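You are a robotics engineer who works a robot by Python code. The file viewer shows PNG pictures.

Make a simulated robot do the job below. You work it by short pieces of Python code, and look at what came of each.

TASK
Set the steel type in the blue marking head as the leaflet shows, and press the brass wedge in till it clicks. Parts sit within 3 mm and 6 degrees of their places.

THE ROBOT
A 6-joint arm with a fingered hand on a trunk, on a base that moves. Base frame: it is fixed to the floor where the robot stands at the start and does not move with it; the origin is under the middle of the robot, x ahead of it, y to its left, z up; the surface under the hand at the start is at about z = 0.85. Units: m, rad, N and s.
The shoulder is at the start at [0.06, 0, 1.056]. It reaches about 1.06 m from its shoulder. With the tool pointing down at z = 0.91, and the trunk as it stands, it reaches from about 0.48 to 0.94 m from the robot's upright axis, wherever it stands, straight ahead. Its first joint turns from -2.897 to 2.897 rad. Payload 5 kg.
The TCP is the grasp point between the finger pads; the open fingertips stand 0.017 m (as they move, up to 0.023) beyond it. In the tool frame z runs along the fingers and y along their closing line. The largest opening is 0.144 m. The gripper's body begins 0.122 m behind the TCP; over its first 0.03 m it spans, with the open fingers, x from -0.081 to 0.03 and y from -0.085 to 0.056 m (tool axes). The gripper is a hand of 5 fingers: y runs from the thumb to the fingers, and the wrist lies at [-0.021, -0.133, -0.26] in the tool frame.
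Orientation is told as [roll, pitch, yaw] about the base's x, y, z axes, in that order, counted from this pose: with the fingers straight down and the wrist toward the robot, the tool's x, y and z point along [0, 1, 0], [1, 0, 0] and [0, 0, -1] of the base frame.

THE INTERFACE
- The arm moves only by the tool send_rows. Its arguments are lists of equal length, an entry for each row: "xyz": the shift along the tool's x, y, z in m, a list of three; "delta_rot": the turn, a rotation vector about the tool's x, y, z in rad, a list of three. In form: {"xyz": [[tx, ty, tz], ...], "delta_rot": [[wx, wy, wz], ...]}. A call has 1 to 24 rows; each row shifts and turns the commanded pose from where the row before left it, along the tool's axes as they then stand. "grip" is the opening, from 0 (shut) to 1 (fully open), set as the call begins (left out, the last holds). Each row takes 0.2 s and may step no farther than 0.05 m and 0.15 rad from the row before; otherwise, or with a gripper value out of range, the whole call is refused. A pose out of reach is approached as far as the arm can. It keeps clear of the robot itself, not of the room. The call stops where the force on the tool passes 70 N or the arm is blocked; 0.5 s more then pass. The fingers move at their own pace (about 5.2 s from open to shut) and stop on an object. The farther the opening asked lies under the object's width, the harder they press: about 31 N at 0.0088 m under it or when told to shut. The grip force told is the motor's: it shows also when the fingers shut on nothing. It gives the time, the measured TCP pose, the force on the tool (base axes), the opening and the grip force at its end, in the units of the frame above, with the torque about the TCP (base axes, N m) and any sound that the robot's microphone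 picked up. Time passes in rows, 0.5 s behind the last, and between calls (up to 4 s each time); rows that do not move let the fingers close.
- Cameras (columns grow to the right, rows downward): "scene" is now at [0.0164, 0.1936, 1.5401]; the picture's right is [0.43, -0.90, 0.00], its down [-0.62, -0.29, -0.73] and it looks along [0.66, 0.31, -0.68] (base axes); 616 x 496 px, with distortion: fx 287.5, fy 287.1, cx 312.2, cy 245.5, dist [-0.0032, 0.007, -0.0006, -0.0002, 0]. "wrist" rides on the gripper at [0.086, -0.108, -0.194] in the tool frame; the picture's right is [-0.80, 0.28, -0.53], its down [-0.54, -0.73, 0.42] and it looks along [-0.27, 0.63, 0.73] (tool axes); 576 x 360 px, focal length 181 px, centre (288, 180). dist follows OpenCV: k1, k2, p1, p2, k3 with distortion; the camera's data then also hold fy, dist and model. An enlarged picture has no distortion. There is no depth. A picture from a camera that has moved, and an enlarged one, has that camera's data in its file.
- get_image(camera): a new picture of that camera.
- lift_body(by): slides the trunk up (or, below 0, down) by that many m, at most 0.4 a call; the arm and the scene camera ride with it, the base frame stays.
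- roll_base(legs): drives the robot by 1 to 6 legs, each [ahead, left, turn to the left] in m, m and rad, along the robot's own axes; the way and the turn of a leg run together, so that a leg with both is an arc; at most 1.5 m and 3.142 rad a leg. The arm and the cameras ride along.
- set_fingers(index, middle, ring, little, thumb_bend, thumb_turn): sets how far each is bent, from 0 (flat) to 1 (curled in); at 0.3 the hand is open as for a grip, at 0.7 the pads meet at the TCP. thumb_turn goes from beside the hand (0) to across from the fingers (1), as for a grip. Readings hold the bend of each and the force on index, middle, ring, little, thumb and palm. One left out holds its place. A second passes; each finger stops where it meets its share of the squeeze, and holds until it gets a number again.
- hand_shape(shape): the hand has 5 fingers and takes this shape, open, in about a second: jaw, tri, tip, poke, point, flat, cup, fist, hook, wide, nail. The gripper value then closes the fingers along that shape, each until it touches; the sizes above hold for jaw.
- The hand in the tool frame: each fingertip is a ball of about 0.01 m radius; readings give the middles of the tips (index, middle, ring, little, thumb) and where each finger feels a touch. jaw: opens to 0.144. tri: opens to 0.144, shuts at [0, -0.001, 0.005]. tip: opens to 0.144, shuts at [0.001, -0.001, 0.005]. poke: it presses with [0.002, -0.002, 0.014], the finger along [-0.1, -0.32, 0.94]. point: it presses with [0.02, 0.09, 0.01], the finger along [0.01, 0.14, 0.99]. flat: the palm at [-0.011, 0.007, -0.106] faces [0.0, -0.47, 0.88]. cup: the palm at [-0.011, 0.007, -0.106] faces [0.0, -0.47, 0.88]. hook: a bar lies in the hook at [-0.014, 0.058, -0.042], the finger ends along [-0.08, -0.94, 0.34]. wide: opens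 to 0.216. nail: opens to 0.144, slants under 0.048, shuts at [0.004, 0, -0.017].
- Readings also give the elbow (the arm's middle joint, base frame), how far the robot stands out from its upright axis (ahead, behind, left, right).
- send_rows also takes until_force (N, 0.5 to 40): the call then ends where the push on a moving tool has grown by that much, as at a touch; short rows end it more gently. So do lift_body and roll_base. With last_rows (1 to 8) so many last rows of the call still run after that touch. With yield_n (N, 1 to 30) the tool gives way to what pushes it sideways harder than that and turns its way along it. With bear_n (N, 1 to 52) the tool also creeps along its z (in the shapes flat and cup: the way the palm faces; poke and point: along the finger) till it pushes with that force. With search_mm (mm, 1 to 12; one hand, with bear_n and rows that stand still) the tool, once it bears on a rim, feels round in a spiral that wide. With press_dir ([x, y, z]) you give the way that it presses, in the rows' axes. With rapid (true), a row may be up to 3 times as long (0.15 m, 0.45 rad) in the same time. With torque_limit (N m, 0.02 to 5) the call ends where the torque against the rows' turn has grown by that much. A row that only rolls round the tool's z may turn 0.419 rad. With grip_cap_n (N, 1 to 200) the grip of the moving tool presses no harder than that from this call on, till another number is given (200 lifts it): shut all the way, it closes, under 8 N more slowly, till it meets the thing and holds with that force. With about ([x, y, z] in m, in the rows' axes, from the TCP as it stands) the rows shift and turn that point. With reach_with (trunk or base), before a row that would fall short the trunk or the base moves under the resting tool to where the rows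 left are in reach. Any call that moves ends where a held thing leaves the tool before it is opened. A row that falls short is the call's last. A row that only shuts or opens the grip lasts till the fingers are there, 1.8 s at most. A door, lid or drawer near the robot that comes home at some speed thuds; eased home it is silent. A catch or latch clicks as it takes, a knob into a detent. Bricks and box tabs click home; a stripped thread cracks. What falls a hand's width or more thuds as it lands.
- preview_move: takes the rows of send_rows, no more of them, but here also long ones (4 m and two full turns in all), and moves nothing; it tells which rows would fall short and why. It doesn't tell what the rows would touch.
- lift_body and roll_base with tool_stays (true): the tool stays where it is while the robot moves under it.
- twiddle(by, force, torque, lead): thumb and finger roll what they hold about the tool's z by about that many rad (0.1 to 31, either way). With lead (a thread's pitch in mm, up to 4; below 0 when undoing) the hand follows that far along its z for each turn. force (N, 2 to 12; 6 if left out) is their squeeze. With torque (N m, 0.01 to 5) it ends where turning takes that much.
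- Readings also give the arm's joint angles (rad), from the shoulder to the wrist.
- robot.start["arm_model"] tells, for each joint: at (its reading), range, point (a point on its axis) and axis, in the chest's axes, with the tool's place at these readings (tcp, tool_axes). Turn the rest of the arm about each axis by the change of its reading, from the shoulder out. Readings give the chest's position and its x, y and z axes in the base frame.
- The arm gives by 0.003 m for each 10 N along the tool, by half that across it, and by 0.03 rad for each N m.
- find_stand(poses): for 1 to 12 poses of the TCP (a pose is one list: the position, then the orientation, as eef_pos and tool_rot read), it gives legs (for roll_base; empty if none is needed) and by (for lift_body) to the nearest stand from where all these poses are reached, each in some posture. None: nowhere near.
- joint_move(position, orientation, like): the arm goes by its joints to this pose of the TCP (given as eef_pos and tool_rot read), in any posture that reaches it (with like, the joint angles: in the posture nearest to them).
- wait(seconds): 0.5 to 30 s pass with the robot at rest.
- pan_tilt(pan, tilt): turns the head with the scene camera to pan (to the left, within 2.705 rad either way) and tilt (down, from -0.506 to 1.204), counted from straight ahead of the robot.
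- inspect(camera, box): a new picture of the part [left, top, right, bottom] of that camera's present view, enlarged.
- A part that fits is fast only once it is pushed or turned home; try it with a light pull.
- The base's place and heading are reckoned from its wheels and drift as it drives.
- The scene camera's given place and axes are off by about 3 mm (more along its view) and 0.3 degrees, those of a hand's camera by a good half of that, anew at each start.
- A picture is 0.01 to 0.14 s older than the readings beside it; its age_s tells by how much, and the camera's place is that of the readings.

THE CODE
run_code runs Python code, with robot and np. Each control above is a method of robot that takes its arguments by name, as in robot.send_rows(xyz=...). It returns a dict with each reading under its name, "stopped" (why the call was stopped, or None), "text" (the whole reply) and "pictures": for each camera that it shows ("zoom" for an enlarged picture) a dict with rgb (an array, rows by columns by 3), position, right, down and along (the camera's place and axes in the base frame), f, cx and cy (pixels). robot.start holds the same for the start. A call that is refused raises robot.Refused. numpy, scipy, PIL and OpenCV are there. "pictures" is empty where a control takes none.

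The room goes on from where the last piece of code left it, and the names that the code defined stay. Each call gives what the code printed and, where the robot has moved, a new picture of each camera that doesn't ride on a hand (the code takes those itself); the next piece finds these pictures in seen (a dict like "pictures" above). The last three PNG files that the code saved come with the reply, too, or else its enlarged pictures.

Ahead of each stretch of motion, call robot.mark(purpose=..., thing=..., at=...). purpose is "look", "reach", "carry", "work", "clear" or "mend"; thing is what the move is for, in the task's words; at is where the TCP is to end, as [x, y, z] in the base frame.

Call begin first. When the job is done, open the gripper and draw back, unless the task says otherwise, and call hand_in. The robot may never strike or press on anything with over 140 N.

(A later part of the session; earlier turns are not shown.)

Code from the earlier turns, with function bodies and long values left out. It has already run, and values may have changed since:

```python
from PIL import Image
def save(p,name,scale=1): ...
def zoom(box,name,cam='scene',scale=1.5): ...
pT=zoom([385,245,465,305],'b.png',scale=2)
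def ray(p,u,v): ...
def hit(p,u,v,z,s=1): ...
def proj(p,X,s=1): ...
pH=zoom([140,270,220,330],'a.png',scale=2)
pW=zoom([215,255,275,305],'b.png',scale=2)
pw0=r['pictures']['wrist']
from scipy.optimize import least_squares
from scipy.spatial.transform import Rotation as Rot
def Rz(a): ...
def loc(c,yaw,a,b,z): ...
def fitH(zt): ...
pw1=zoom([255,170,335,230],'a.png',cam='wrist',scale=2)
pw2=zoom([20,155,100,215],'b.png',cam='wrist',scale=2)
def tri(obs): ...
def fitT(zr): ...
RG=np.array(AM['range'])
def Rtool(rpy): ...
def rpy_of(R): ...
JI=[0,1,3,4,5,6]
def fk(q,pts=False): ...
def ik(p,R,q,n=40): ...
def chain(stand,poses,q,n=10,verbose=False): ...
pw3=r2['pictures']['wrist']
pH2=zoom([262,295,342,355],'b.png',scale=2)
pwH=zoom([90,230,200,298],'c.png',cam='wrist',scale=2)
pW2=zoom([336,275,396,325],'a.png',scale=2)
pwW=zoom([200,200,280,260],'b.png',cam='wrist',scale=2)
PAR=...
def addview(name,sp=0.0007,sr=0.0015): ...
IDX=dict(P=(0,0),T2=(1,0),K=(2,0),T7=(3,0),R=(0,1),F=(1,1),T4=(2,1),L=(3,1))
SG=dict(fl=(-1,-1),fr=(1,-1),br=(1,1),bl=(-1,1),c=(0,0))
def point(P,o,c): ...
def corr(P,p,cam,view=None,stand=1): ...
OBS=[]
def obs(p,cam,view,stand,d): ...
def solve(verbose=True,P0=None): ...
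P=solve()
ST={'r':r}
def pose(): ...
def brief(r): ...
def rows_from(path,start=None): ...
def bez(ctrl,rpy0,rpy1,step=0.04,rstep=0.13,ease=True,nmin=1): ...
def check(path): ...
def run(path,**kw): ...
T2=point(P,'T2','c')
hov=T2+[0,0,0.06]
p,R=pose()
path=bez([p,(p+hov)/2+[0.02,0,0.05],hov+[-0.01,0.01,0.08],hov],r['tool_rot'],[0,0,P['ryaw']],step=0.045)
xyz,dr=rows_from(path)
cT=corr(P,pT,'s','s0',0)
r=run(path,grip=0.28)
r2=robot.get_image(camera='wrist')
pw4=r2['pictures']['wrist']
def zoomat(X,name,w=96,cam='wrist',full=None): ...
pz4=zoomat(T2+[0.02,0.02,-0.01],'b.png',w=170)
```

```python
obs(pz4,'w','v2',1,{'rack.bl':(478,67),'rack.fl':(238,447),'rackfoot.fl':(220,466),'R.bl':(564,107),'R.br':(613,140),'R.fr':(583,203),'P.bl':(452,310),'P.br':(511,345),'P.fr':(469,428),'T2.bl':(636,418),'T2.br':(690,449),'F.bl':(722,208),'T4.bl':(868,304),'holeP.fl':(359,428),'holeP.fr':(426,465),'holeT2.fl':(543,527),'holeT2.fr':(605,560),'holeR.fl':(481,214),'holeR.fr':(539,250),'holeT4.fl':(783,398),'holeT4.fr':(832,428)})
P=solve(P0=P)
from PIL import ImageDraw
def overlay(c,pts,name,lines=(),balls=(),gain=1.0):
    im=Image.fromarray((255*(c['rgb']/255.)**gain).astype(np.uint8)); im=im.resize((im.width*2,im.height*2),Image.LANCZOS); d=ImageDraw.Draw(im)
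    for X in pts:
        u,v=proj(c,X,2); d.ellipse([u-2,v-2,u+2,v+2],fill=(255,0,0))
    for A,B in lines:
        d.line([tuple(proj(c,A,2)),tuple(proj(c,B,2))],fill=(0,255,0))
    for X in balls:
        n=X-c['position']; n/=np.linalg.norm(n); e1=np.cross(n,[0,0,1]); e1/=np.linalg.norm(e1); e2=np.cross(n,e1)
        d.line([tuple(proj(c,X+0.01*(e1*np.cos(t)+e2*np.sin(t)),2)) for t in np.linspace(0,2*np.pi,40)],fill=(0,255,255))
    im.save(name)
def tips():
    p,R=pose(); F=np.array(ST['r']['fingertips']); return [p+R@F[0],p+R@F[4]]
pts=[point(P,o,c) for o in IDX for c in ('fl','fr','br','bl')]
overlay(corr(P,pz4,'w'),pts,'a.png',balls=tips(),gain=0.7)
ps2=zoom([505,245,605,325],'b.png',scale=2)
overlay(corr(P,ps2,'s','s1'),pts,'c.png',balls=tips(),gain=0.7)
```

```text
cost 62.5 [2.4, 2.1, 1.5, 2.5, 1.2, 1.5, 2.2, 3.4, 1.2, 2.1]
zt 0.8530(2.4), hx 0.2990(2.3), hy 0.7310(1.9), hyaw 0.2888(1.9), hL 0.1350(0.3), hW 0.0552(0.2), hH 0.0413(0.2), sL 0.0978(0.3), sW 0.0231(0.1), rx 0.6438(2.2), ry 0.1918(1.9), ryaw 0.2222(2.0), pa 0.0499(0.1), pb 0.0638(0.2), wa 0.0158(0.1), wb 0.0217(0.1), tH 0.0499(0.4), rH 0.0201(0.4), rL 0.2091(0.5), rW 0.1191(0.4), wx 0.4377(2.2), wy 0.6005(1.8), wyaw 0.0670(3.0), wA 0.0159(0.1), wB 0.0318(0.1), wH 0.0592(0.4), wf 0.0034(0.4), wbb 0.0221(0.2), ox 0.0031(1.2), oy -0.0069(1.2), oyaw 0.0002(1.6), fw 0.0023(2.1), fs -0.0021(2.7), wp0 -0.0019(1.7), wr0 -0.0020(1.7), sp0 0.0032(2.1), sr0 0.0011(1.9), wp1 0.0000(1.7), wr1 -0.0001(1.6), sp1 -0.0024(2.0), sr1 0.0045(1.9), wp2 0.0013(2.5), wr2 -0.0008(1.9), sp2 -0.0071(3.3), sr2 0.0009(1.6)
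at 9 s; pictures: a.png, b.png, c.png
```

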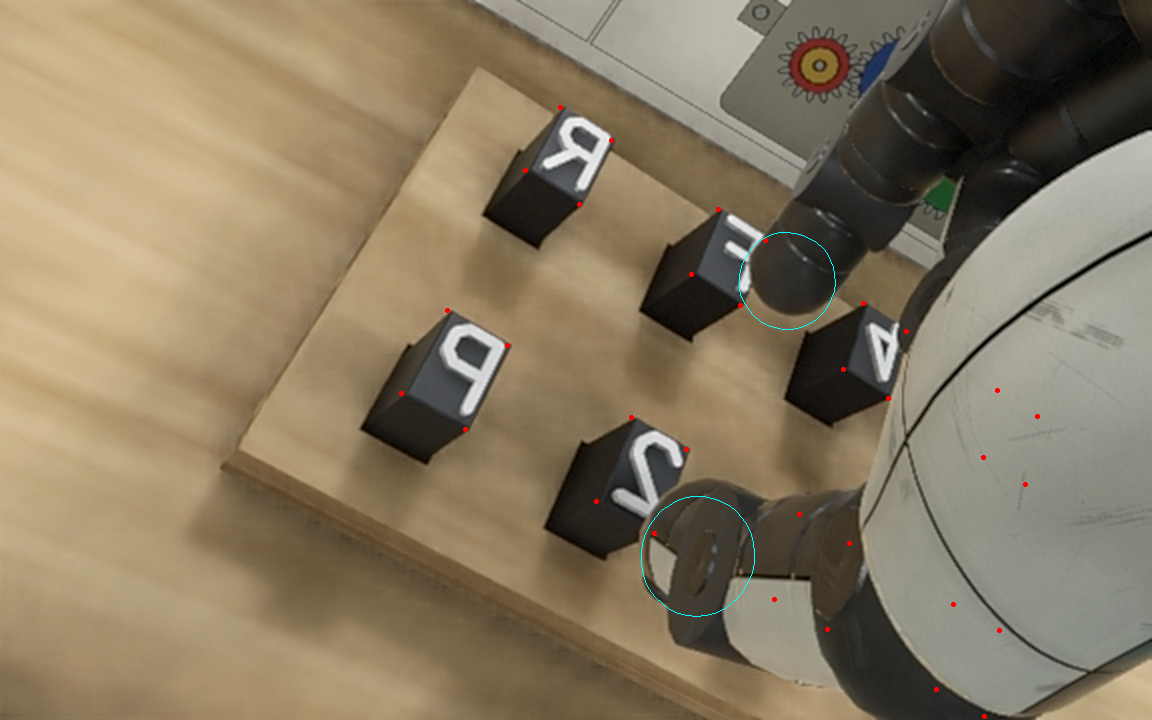

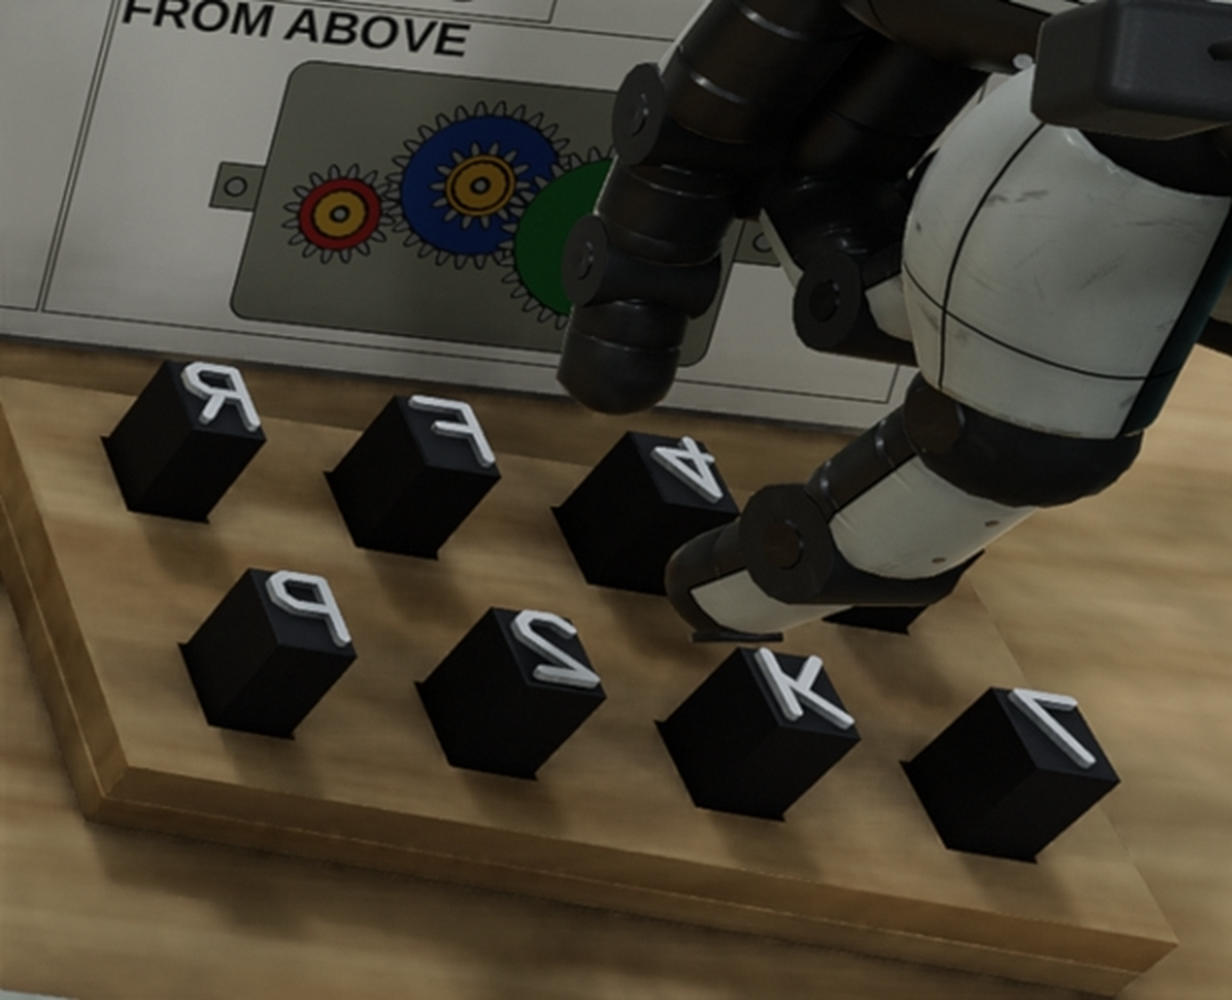

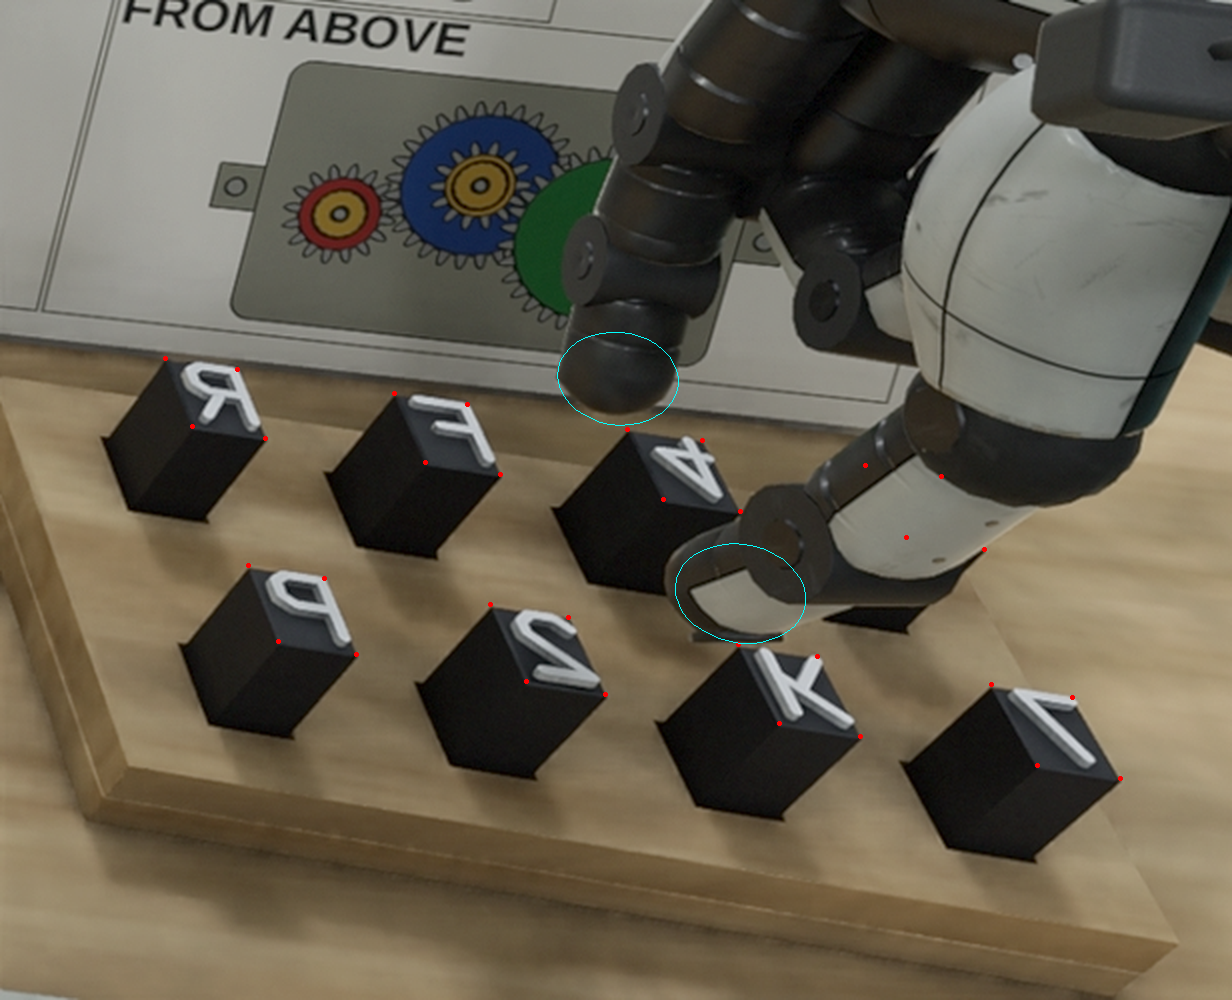

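```python
FIX={}
_point=point
def point(P,o,c):
    if o in FIX: return FIX[o][0]+FIX[o][1]@np.array([P['tipx'],P['tipy'],P['tipz']])
    return _point(P,o,c)
for k in 'xyz': PAR['tip'+k]=(0,0.001)
FIX['tipA']=(tips()[0],pose()[1])
obs(pz4,'w','v2',1,{'tipA.c':(793,270)})
obs(ps2,'s','s2',1,{'tipA.c':(617,369),'rack.fl':(129,766),'rack.fr':(1178,942),'rackfoot.fl':(85,819),'rackfoot.fr':(1102,994),'R.bl':(167,361),'R.fr':(266,439),'F.bl':(396,396),'F.fr':(501,476),'T4.bl':(629,432),'P.bl':(250,568),'P.fr':(356,656),'T2.bl':(492,607),'T2.fr':(606,696),'K.fr':(860,738),'T7.bl':(992,687),'T7.fr':(1120,781)})
P=solve(P0=P)
T2=point(P,'T2','c'); print(T2)
g=T2+[0,0,-0.0015]
p,R=pose()
robot.mark(purpose='reach',thing='steel type 2',at=g.tolist())
path=bez([p,g+[0,0,0.045],g+[0,0,0.03],g],ST['r']['tool_rot'],[0,0,P['ryaw']],step=0.018)
r=run(path)
pz5=zoomat(T2+[0,0,-0.005],'a.png',w=130)
pts=[point(P,o,c) for o in IDX for c in ('fl','fr','br','bl')]
overlay(corr(P,pz5,'w'),pts,'a.png',balls=tips(),gain=0.7)
ps3=zoom([505,255,595,327],'b.png',scale=2)
overlay(corr(P,ps3,'s','s2'),pts,'b.png',balls=tips(),gain=0.7)
```

```text
cost 95.2 [2.2, 2.2, 1.5, 2.7, 1.2, 1.7, 2.1, 3.9, 1.7, 1.8, 0.5, 7.0]
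zt 0.8496(1.2), hx 0.2986(1.5), hy 0.7297(1.4), hyaw 0.2897(1.8), hL 0.1351(0.3), hW 0.0552(0.2), hH 0.0415(0.2), sL 0.0979(0.2), sW 0.0231(0.1), rx 0.6434(1.2), ry 0.1903(1.0), ryaw 0.2247(1.8), pa 0.0499(0.1), pb 0.0636(0.2), wa 0.0157(0.1), wb 0.0216(0.1), tH 0.0512(0.2), rH 0.0213(0.2), rL 0.2088(0.4), rW 0.1184(0.3), wx 0.4376(1.4), wy 0.5991(1.2), wyaw 0.0673(3.0), wA 0.0159(0.1), wB 0.0319(0.1), wH 0.0594(0.3), wf 0.0035(0.4), wbb 0.0221(0.2), ox 0.0037(1.0), oy -0.0079(1.1), oyaw 0.0004(1.4), fw 0.0022(2.0), fs -0.0012(2.3), wp0 -0.0023(1.0), wr0 -0.0031(1.6), sp0 0.0035(1.7), sr0 -0.0017(1.6), wp1 0.0014(1.1), wr1 -0.0005(1.6), sp1 -0.0020(1.4), sr1 0.0046(1.6), wp2 0.0033(1.7), wr2 -0.0020(1.8), sp2 -0.0066(2.6), sr2 -0.0006(1.4)
[0.6545 0.1417 0.9008]
time 10.7; stopped None; eef_pos [0.6553, 0.1411, 0.8986]; tool_rot [0.006, -0.002, 0.225]; force [0.1, 0.9, -0.2]; ft_torque [-0.05, 0.01, 0.0]; grip_width 0.04; finger_force 0.0; finger forces [0.0, 0.1, 0.1, 0.0, 0.1, 0.1]; joint angles [0.433, 0.579, 0.0, 1.511, 0.496, 0.73, -1.323]; joints allow a turn about the tool's z of [0.349, -1.222]
at 11 s; pictures: scene, a.png, b.png
```

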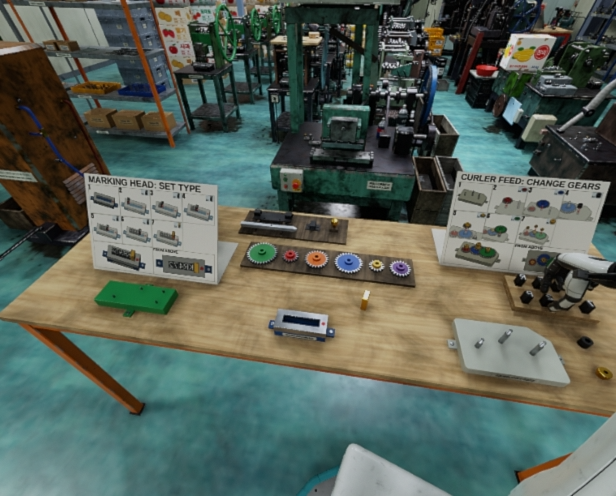

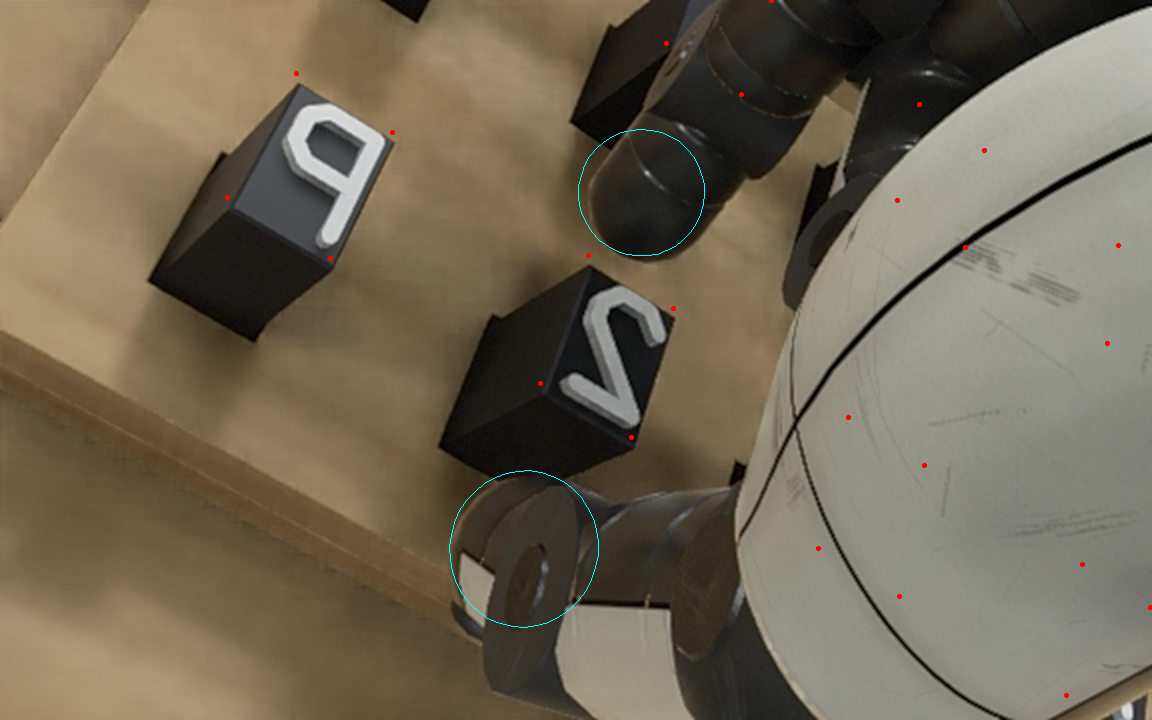

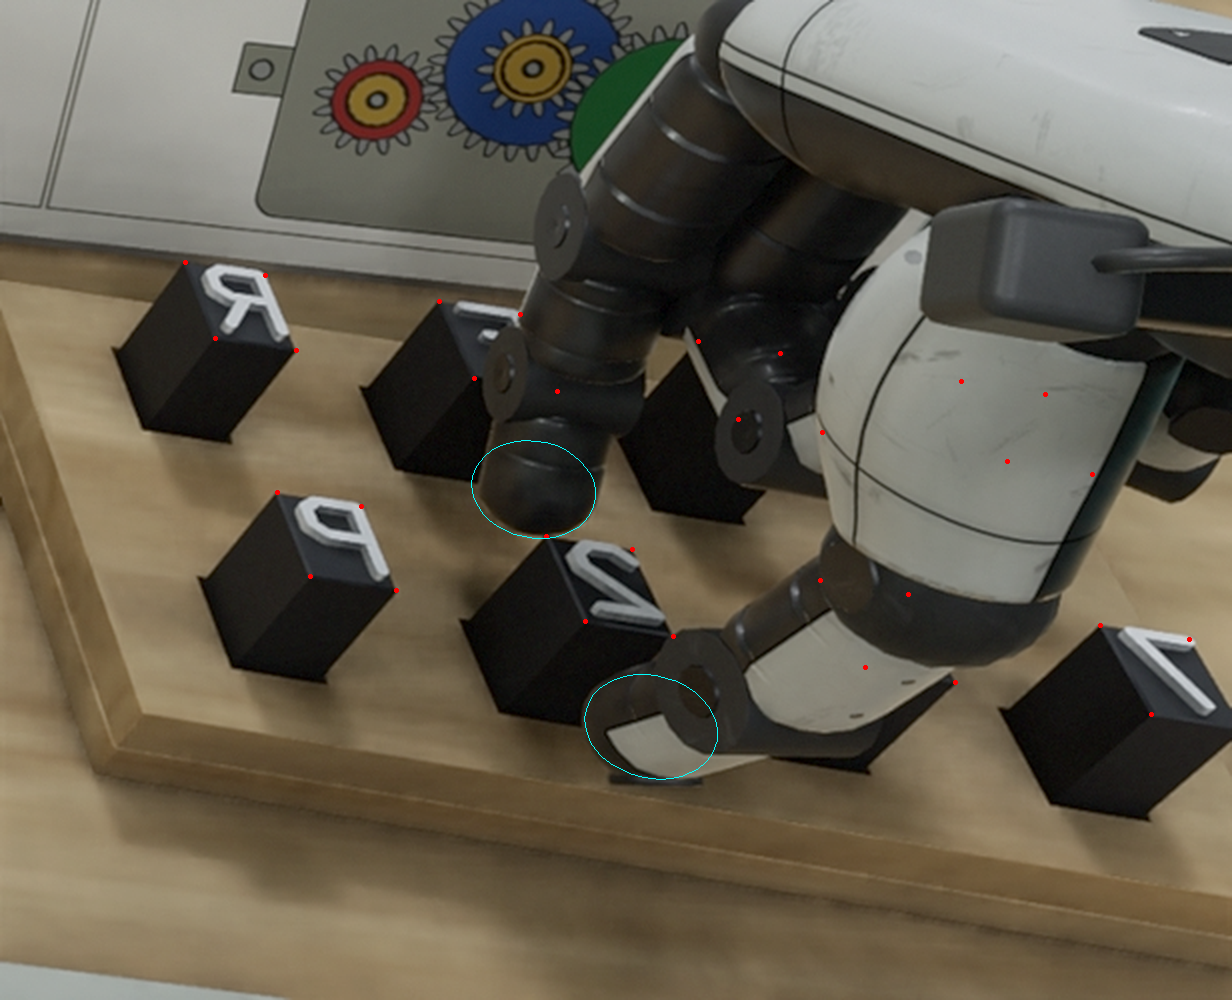

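```python
def camtool(p,pos,rpy):
    R=Rtool(rpy); C=np.array([p['right'],p['down'],p['along']]).T
    return R.T@(p['position']-pos),Rot.from_matrix(R.T@C).as_rotvec()
print(camtool(pw0,[0.4628,0.2762,1.1744],[-0.002,0,-0.001]))
print(camtool(pw3,[0.3848,0.6188,1.1754],[-0.003,0,-0.001]))
print(camtool(pwH,[0.3848,0.6188,1.1754],[-0.003,0,-0.001]))
print(camtool(pwW,[0.3848,0.6188,1.1754],[-0.003,0,-0.001]))
print(camtool(pw4,[0.6498,0.1492,0.9678],[-0.001,0.002,0.224]))
print(camtool(pz4,[0.6498,0.1492,0.9678],[-0.001,0.002,0.224]))
print(camtool(pz5,ST['r']['eef_pos'],ST['r']['tool_rot']))
r2=robot.get_image(camera='wrist'); print(r2.keys()); print(camtool(r2['pictures']['wrist'],ST['r']['eef_pos'],ST['r']['tool_rot']))
print(ST['r']['text'])
```

```text
(array([ 0.0854, -0.1102, -0.1947]), array([-0.6103,  0.8022,  2.4829]))
(array([ 0.0834, -0.1099, -0.1956]), array([-0.607 ,  0.802 ,  2.4821]))
(array([ 0.0834, -0.1099, -0.1956]), array([-0.607 ,  0.802 ,  2.4821]))
(array([ 0.0834, -0.1099, -0.1956]), array([-0.607 ,  0.802 ,  2.4821]))
(array([ 0.0859, -0.1076, -0.196 ]), array([-0.6094,  0.8026,  2.4841]))
(array([ 0.0859, -0.1076, -0.196 ]), array([-0.6094,  0.8026,  2.4841]))
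(array([ 0.0855, -0.1101, -0.1961]), array([-0.613 ,  0.801 ,  2.4815]))
dict_keys(['stopped', 'text', 'taken', 'pictures'])
(array([ 0.0855, -0.1101, -0.1961]), array([-0.613 ,  0.801 ,  2.4815]))
time: 10.7
eef_pos: [0.6553, 0.1411, 0.8986]
tool_rot: [0.006, -0.002, 0.225]
force: [0.1, 0.9, -0.2]
ft_torque: [-0.05, 0.01, 0.0]
grip_width: 0.04
finger_force: 0.0
shape: tip
bend: [0.58, 0.93, 0.95, 0.96, 0.59, 1.0]
finger forces: [0.0, 0.1, 0.1, 0.0, 0.1, 0.1]
fingertips: [[0.0006, 0.0302, 0.0056], [-0.0126, -0.005, -0.0677], [-0.0347, -0.0098, -0.0783], [-0.0508, -0.012, -0.0876], [0.0, -0.0303, 0.0042]]
joint angles: [0.433, 0.579, 0.0, 1.511, 0.496, 0.73, -1.323]
elbow: [0.1868, 0.245, 1.3298]
joints allow a turn about the tool's z of: [0.349, -1.222]
trunk travel left (down, up): [-0.465, 0.125]
robot x, y, heading: [-0.0813, 0.3427, 0.002]
stands out: [0.798, 0.319, 0.319, 0.319]
chest position: [-0.0768, 0.342, 1.0555]
chest axes: [[1.0, 0.0, -0.0014], [0.0, 1.0, 0.0003], [0.0014, -0.0003, 1.0]]
head pan, tilt: [0.445, 0.75]
at 11 s; pictures: none, as the robot has not moved
```

```python
obs(pz5,'w','v3',1,{'P.bl':(299,83),'P.br':(395,141),'P.fr':(333,267),'P.fl':(231,207),'T2.bl':(590,265),'T2.br':(676,317),'T2.fr':(635,446),'T2.fl':(544,393),'holeP.fl':(147,280),'holeP.fr':(256,344),'holeT2.fl':(438,445),'holeF.fl':(569,122)})
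for k in list(PAR):
    if k[0]=='v' and k[2]=='r': PAR[k]=(0,0.002)
    if k[:2] in('s0','s1','s2') and k[2]=='r': PAR[k]=(0,0.001)
P=solve(P0=P)
cw=corr(P,pz5,'w','v3'); cs=corr(P,ps3,'s','s2')
X,e=tri([(cw,(647,205),2),(cs,(538,486),2)]); print(X,e)
def torack(X,o='T2'):
    d=X-point(P,o,'c'); y=P['ryaw']; return np.array([d[0]*np.sin(y)-d[1]*np.cos(y),d[0]*np.cos(y)+d[1]*np.sin(y),d[2]])*1000
print('index tip visual',torack(X),'by readings',[torack(t) for t in tips()])
CT_p=np.array([0.0855,-0.109,-0.195]); CT_R=Rot.from_rotvec([-0.610,0.802,2.4827]).as_matrix()
def camtool_true(P):
    return CT_p+CT_R@np.array([P['wp%d'%i] for i in range(3)]), CT_R@Rot.from_rotvec([P['wr%d'%i] for i in range(3)]).as_matrix()
def toolfromcam(c):
    cp,cR=camtool_true(P); C=np.array([c['right'],c['down'],c['along']]).T; R=C@cR.T; return c['position']-R@cp,R
for v,p_ in (('v1',pwH),('v2',pz4),('v3',pz5)):
    tp,tR=toolfromcam(corr(P,p_,'w',v)); print(v,tp,rpy_of(tR),torack(tp))
```

```text
cost 106.5 [2.2, 2.1, 1.4, 2.7, 1.2, 1.8, 2.0, 4.0, 1.7, 2.0, 0.4, 7.0, 3.8]
zt 0.8494(1.2), hx 0.2993(1.5), hy 0.7297(1.3), hyaw 0.2889(1.8), hL 0.1351(0.3), hW 0.0552(0.2), hH 0.0415(0.2), sL 0.0979(0.2), sW 0.0231(0.1), rx 0.6435(1.2), ry 0.1901(0.9), ryaw 0.2239(1.8), pa 0.0499(0.1), pb 0.0636(0.2), wa 0.0158(0.1), wb 0.0215(0.1), tH 0.0512(0.2), rH 0.0212(0.2), rL 0.2088(0.4), rW 0.1183(0.3), wx 0.4381(1.4), wy 0.5990(1.2), wyaw 0.0666(3.0), wA 0.0159(0.1), wB 0.0319(0.1), wH 0.0594(0.3), wf 0.0035(0.4), wbb 0.0221(0.2), ox 0.0033(1.0), oy -0.0079(1.0), oyaw -0.0000(1.2), fw 0.0023(2.0), fs -0.0011(2.3), wp0 -0.0026(1.0), wr0 -0.0028(1.6), sp0 0.0035(1.7), sr0 -0.0019(1.4), wp1 0.0011(1.0), wr1 0.0002(1.6), sp1 -0.0024(1.4), sr1 0.0051(1.5), wp2 0.0037(1.6), wr2 -0.0013(1.8), sp2 -0.0061(2.5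), sr2 -0.0000(1.3)
[0.6832 0.1483 0.8951] [0.0005, 0.0005]
index tip visual [-0.2686 29.4043 -5.5379] by readings [array([-0.1565, 30.8102, -7.5885]), array([  0.5187, -29.6917,  -6.3131])]
v1 [0.3838 0.6165 1.1756] [-0.003   0.     -0.0005] [-523.3288 -158.5265  274.9538]
v2 [0.6504 0.1495 0.9679] [-0.0003  0.0043  0.2236] [-8.7976 -2.3193 67.2876]
v3 [0.6548 0.141  0.9   ] [ 0.0039 -0.0035  0.2247] [ 0.4978  0.1096 -0.6693]
at 11 s; pictures: none, as the robot has not moved
```

```python
def still(n=1,**kw):
    r=robot.send_rows(xyz=[[0,0,0]]*n,delta_rot=[[0,0,0]]*n,**kw); ST['r']=r; brief(r); return r
def rel(xyz,dr=None,**kw):
    r=robot.send_rows(xyz=[list(map(float,x)) for x in xyz],delta_rot=[list(map(float,x)) for x in dr] if dr is not None else [[0,0,0]]*len(xyz),**kw); ST['r']=r; brief(r); return r
r=rel([[0,0,0.0007]]+[[0,0,0]]*5,grip=0,grip_cap_n=18); print(r['text'])
pz6=zoomat(T2+[0,0,-0.005],'a.png',w=130)
pts=[point(P,o,c) for o in IDX for c in ('fl','fr','br','bl')]
overlay(corr(P,pz6,'w'),pts,'a.png',gain=0.7)
ps4=zoom([505,255,595,327],'b.png',scale=2)
overlay(corr(P,ps4,'s','s2'),pts,'b.png',gain=0.7)
```

```text
time 13.4; stopped None; eef_pos [0.6534, 0.1423, 0.8982]; tool_rot [0.004, -0.002, 0.225]; force [0.1, -0.5, 0.4]; ft_torque [-0.03, 0.03, 0.01]; grip_width 0.017; finger_force 18.1; finger forces [16.2, 0.0, 0.0, 0.0, 16.2, 0.0]; joint angles [0.433, 0.578, 0.0, 1.517, 0.501, 0.724, -1.326]; mean force [-0.12, 0.1, -0.14]; touch [[0.0008, 0.0103, 0.0049], None, None, None, [0.0002, -0.0119, 0.0039]]; joints allow a turn about the tool's z of [0.349, -1.222]
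time: 13.4
eef_pos: [0.6534, 0.1423, 0.8982]
tool_rot: [0.004, -0.002, 0.225]
force: [0.1, -0.5, 0.4]
mean force: [-0.12, 0.1, -0.14]
ft_torque: [-0.03, 0.03, 0.01]
grip_width: 0.017
finger_force: 18.1
shape: tip
bend: [0.66, 1.0, 1.0, 1.0, 0.65, 1.0]
finger forces: [16.2, 0.0, 0.0, 0.0, 16.2, 0.0]
fingertips: [[0.0009, 0.0171, 0.0053], [-0.0121, -0.0035, -0.0832], [-0.0351, -0.0069, -0.092], [-0.0535, -0.0077, -0.1001], [0.0001, -0.0197, 0.0043]]
touch: [[0.0008, 0.0103, 0.0049], -, -, -, [0.0002, -0.0119, 0.0039]]
joint angles: [0.433, 0.578, 0.0, 1.517, 0.501, 0.724, -1.326]
elbow: [0.186, 0.2484, 1.3303]
joints allow a turn about the tool's z of: [0.349, -1.222]
trunk travel left (down, up): [-0.465, 0.125]
robot x, y, heading: [-0.0814, 0.3427, 0.002]
stands out: [0.798, 0.319, 0.319, 0.319]
chest position: [-0.0767, 0.3419, 1.0555]
chest axes: [[1.0, 0.0, -0.0014], [0.0, 1.0, 0.0003], [0.0014, -0.0003, 1.0]]
head pan, tilt: [0.445, 0.75]
at 13 s; pictures: scene, a.png, b.png
```

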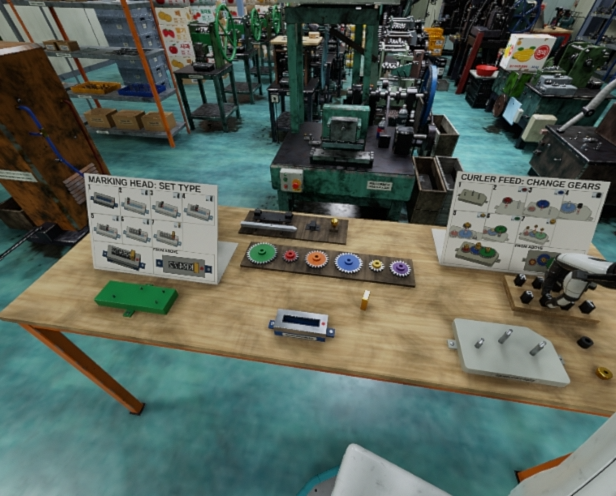

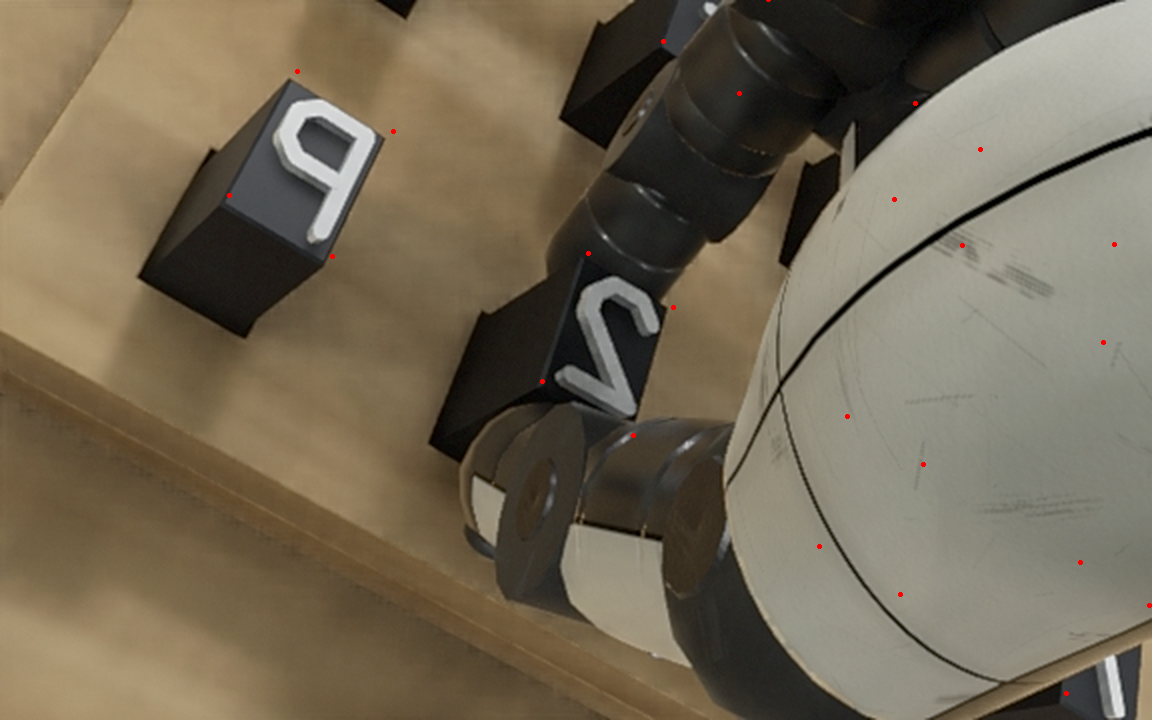

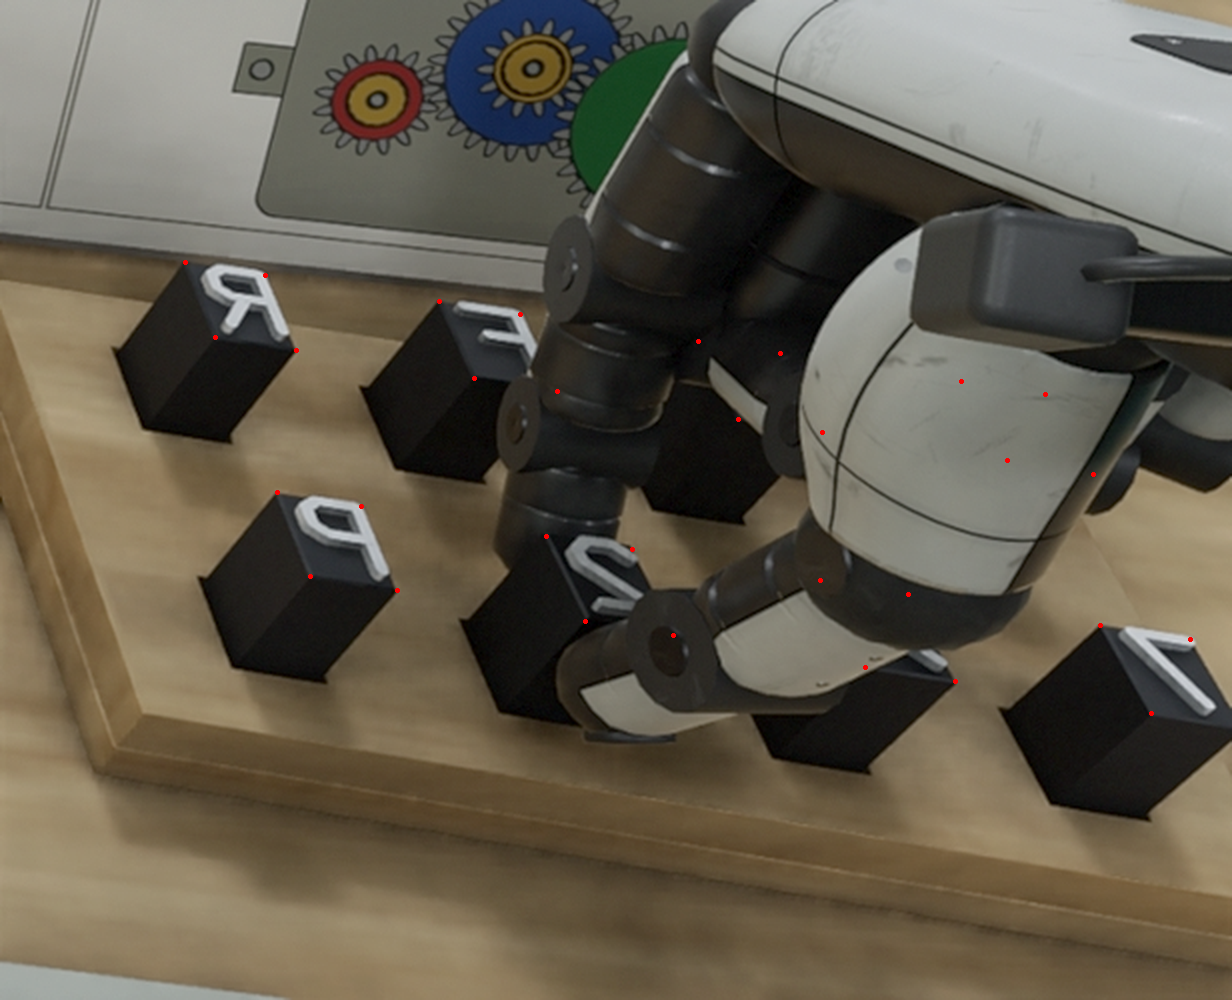

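```python
def headpt(a,b,dz): return loc((P['hx'],P['hy']),P['hyaw'],a,b,P['zt']+P['hH']+dz)
def tohead(X):
    d=np.array(X)-headpt(0,0,0); y=P['hyaw']; return np.array([d[0]*np.sin(y)-d[1]*np.cos(y),d[0]*np.cos(y)+d[1]*np.sin(y),d[2]])*1000
def carry_path(goal,yaw,top=1.04,lift=(0.005,0.014,0.028),step=0.04,rstep=0.14,rp=(0,0)):
    p,R=pose(); path=[(p+[0,0,h],R) for h in lift]; s=p+[0,0,lift[-1]]
    c1=s.copy(); c1[2]=top; c2=np.array(goal,float); c2[2]=top
    return path+bez([s,c1,(c1+c2)/2+[0.03,0.015,0],c2,goal],ST['r']['tool_rot'],[rp[0],rp[1],yaw],step=step,rstep=rstep)
goal=headpt(-0.039,0.0008,0.054)
path=carry_path(goal,P['hyaw']); check(path); print(np.array([p for p,_ in path]))
xyz,dr=rows_from(path); print(robot.preview_move(xyz=xyz[:24],delta_rot=dr[:24])['text'])
```

```text
rows 25 err 0.0000 minsv 0.063 maxdq 0.18 margin 0.37 end [-1.1074  0.0388  0.      2.1415 -1.0072  0.7599  1.2035]
[[0.6534 0.1423 0.9032]
 [0.6534 0.1423 0.9122]
 [0.6534 0.1423 0.9262]
 [0.6523 0.1446 0.9413]
 [0.6444 0.161  0.9658]
 [0.6297 0.1907 0.9852]
 [0.6132 0.2231 0.9979]
 [0.5959 0.2563 1.0068]
 [0.578  0.2898 1.0134]
 [0.5598 0.3234 1.0183]
 [0.5413 0.357  1.0219]
 [0.5225 0.3906 1.0245]
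 [0.5035 0.424  1.0261]
 [0.4842 0.4574 1.0269]
 [0.4647 0.4906 1.0269]
 [0.445  0.5237 1.0261]
 [0.4251 0.5567 1.0245]
 [0.4049 0.5894 1.022 ]
 [0.3846 0.622  1.0183]
 [0.3642 0.6542 1.0132]
 [0.3436 0.6861 1.0063]
 [0.3231 0.7171 0.9964]
 [0.3035 0.7464 0.981 ]
 [0.291  0.7643 0.9598]
 [0.2889 0.7673 0.9449]]
every row is in reach
fingertips at the last pose, as now bent (base frame): [[0.308, 0.769, 0.954], [0.293, 0.751, 1.042], [0.295, 0.728, 1.051], [0.3, 0.71, 1.059], [0.273, 0.757, 0.955]]
at 13 s; pictures: scene
```

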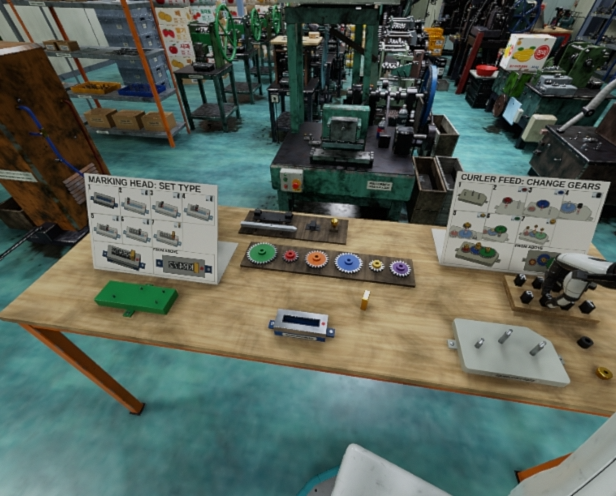

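```python
ST.update(p=np.array([0.6544,0.1417,0.8982]),R=Rtool([0.004,-0.002,0.225]),vp=0.0005**2,vr=0.0015**2)
def pose(): return ST['p'].copy(),ST['R'].copy()
LOG=[]
def send(xyz,dr,**kw):
    xyz=[list(map(float,x)) for x in xyz]; dr=[list(map(float,x)) for x in dr]
    r=robot.send_rows(xyz=xyz,delta_rot=dr,**kw); p,R=pose(); L=0;A=0
    for t,w in zip(xyz,dr): p=p+R@t; R=R@Rot.from_rotvec(w).as_matrix(); L+=np.linalg.norm(t); A+=np.linalg.norm(w)
    vp=ST['vp']+(0.0002+min(0.002,0.005*L+0.002*A))**2; vr=ST['vr']+(0.0005+min(0.004,0.04*L+0.02*A))**2
    if r['stopped'] or 'bear_n' in kw or 'yield_n' in kw: vp=1;vr=1
    kp=vp/(vp+0.0007**2); kr=vr/(vr+0.002**2); e=np.array(r['eef_pos'])-p; er=Rot.from_matrix(Rtool(r['tool_rot'])@R.T).as_rotvec()
    ST.update(r=r,p=p+kp*e,R=Rot.from_rotvec(kr*er).as_matrix()@R,vp=(1-kp)*vp,vr=(1-kr)*vr); LOG.append((xyz,dr,kw,r['text']))
    brief(r); print('innov mm',e*1000,'rot',er); return r
def rel(xyz,dr=None,**kw): return send(xyz,dr if dr is not None else [[0,0,0]]*len(xyz),**kw)
def still(n=1,**kw): return rel([[0,0,0]]*n,**kw)
def run(path,start=None,**kw):
    xyz,dr=rows_from(path,start)
    for i in range(0,len(xyz),24):
        r=send(xyz[i:i+24],dr[i:i+24],**kw)
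        if r['stopped']: break
    return r
path=carry_path(goal,P['hyaw'],step=0.043); print(len(path))
robot.mark(purpose='carry',thing='steel type 2',at=headpt(-0.041,0,0.018).tolist())
r=run(path); print(r['fingertips'])
pz7=zoomat(headpt(-0.02,0,0.015),'a.png',w=190)
pz8=zoomat(headpt(-0.039,0,0.025),'b.png',w=96)
ps5=zoom([262,285,342,349],'c.png',scale=2)
```

```text
23
time 18.5; stopped None; eef_pos [0.2876, 0.7691, 0.9443]; tool_rot [-0.003, -0.001, 0.287]; force [-0.2, 0.8, -1.0]; ft_torque [0.03, 0.02, 0.02]; grip_width 0.0171; finger_force 17.5; finger forces [16.2, 0.1, 0.1, 0.0, 16.2, 0.0]; joint angles [-1.107, 0.035, 0.0, 2.143, -1.007, 0.764, 1.201]; touch [[0.0009, 0.0095, 0.0051], None, None, None, [0.0004, -0.0114, 0.0044]]; joints allow a turn about the tool's z of [3.142, -0.349]
innov mm [-1.3149  1.7664 -0.6382] rot [-0.0026 -0.0018 -0.0019]
[[0.0009, 0.0171, 0.0053], [-0.0121, -0.0035, -0.0832], [-0.0351, -0.0062, -0.0932], [-0.0535, -0.0077, -0.1001], [0.0001, -0.0197, 0.0043]]
at 18 s; pictures: scene, a.png, b.png, c.png
```

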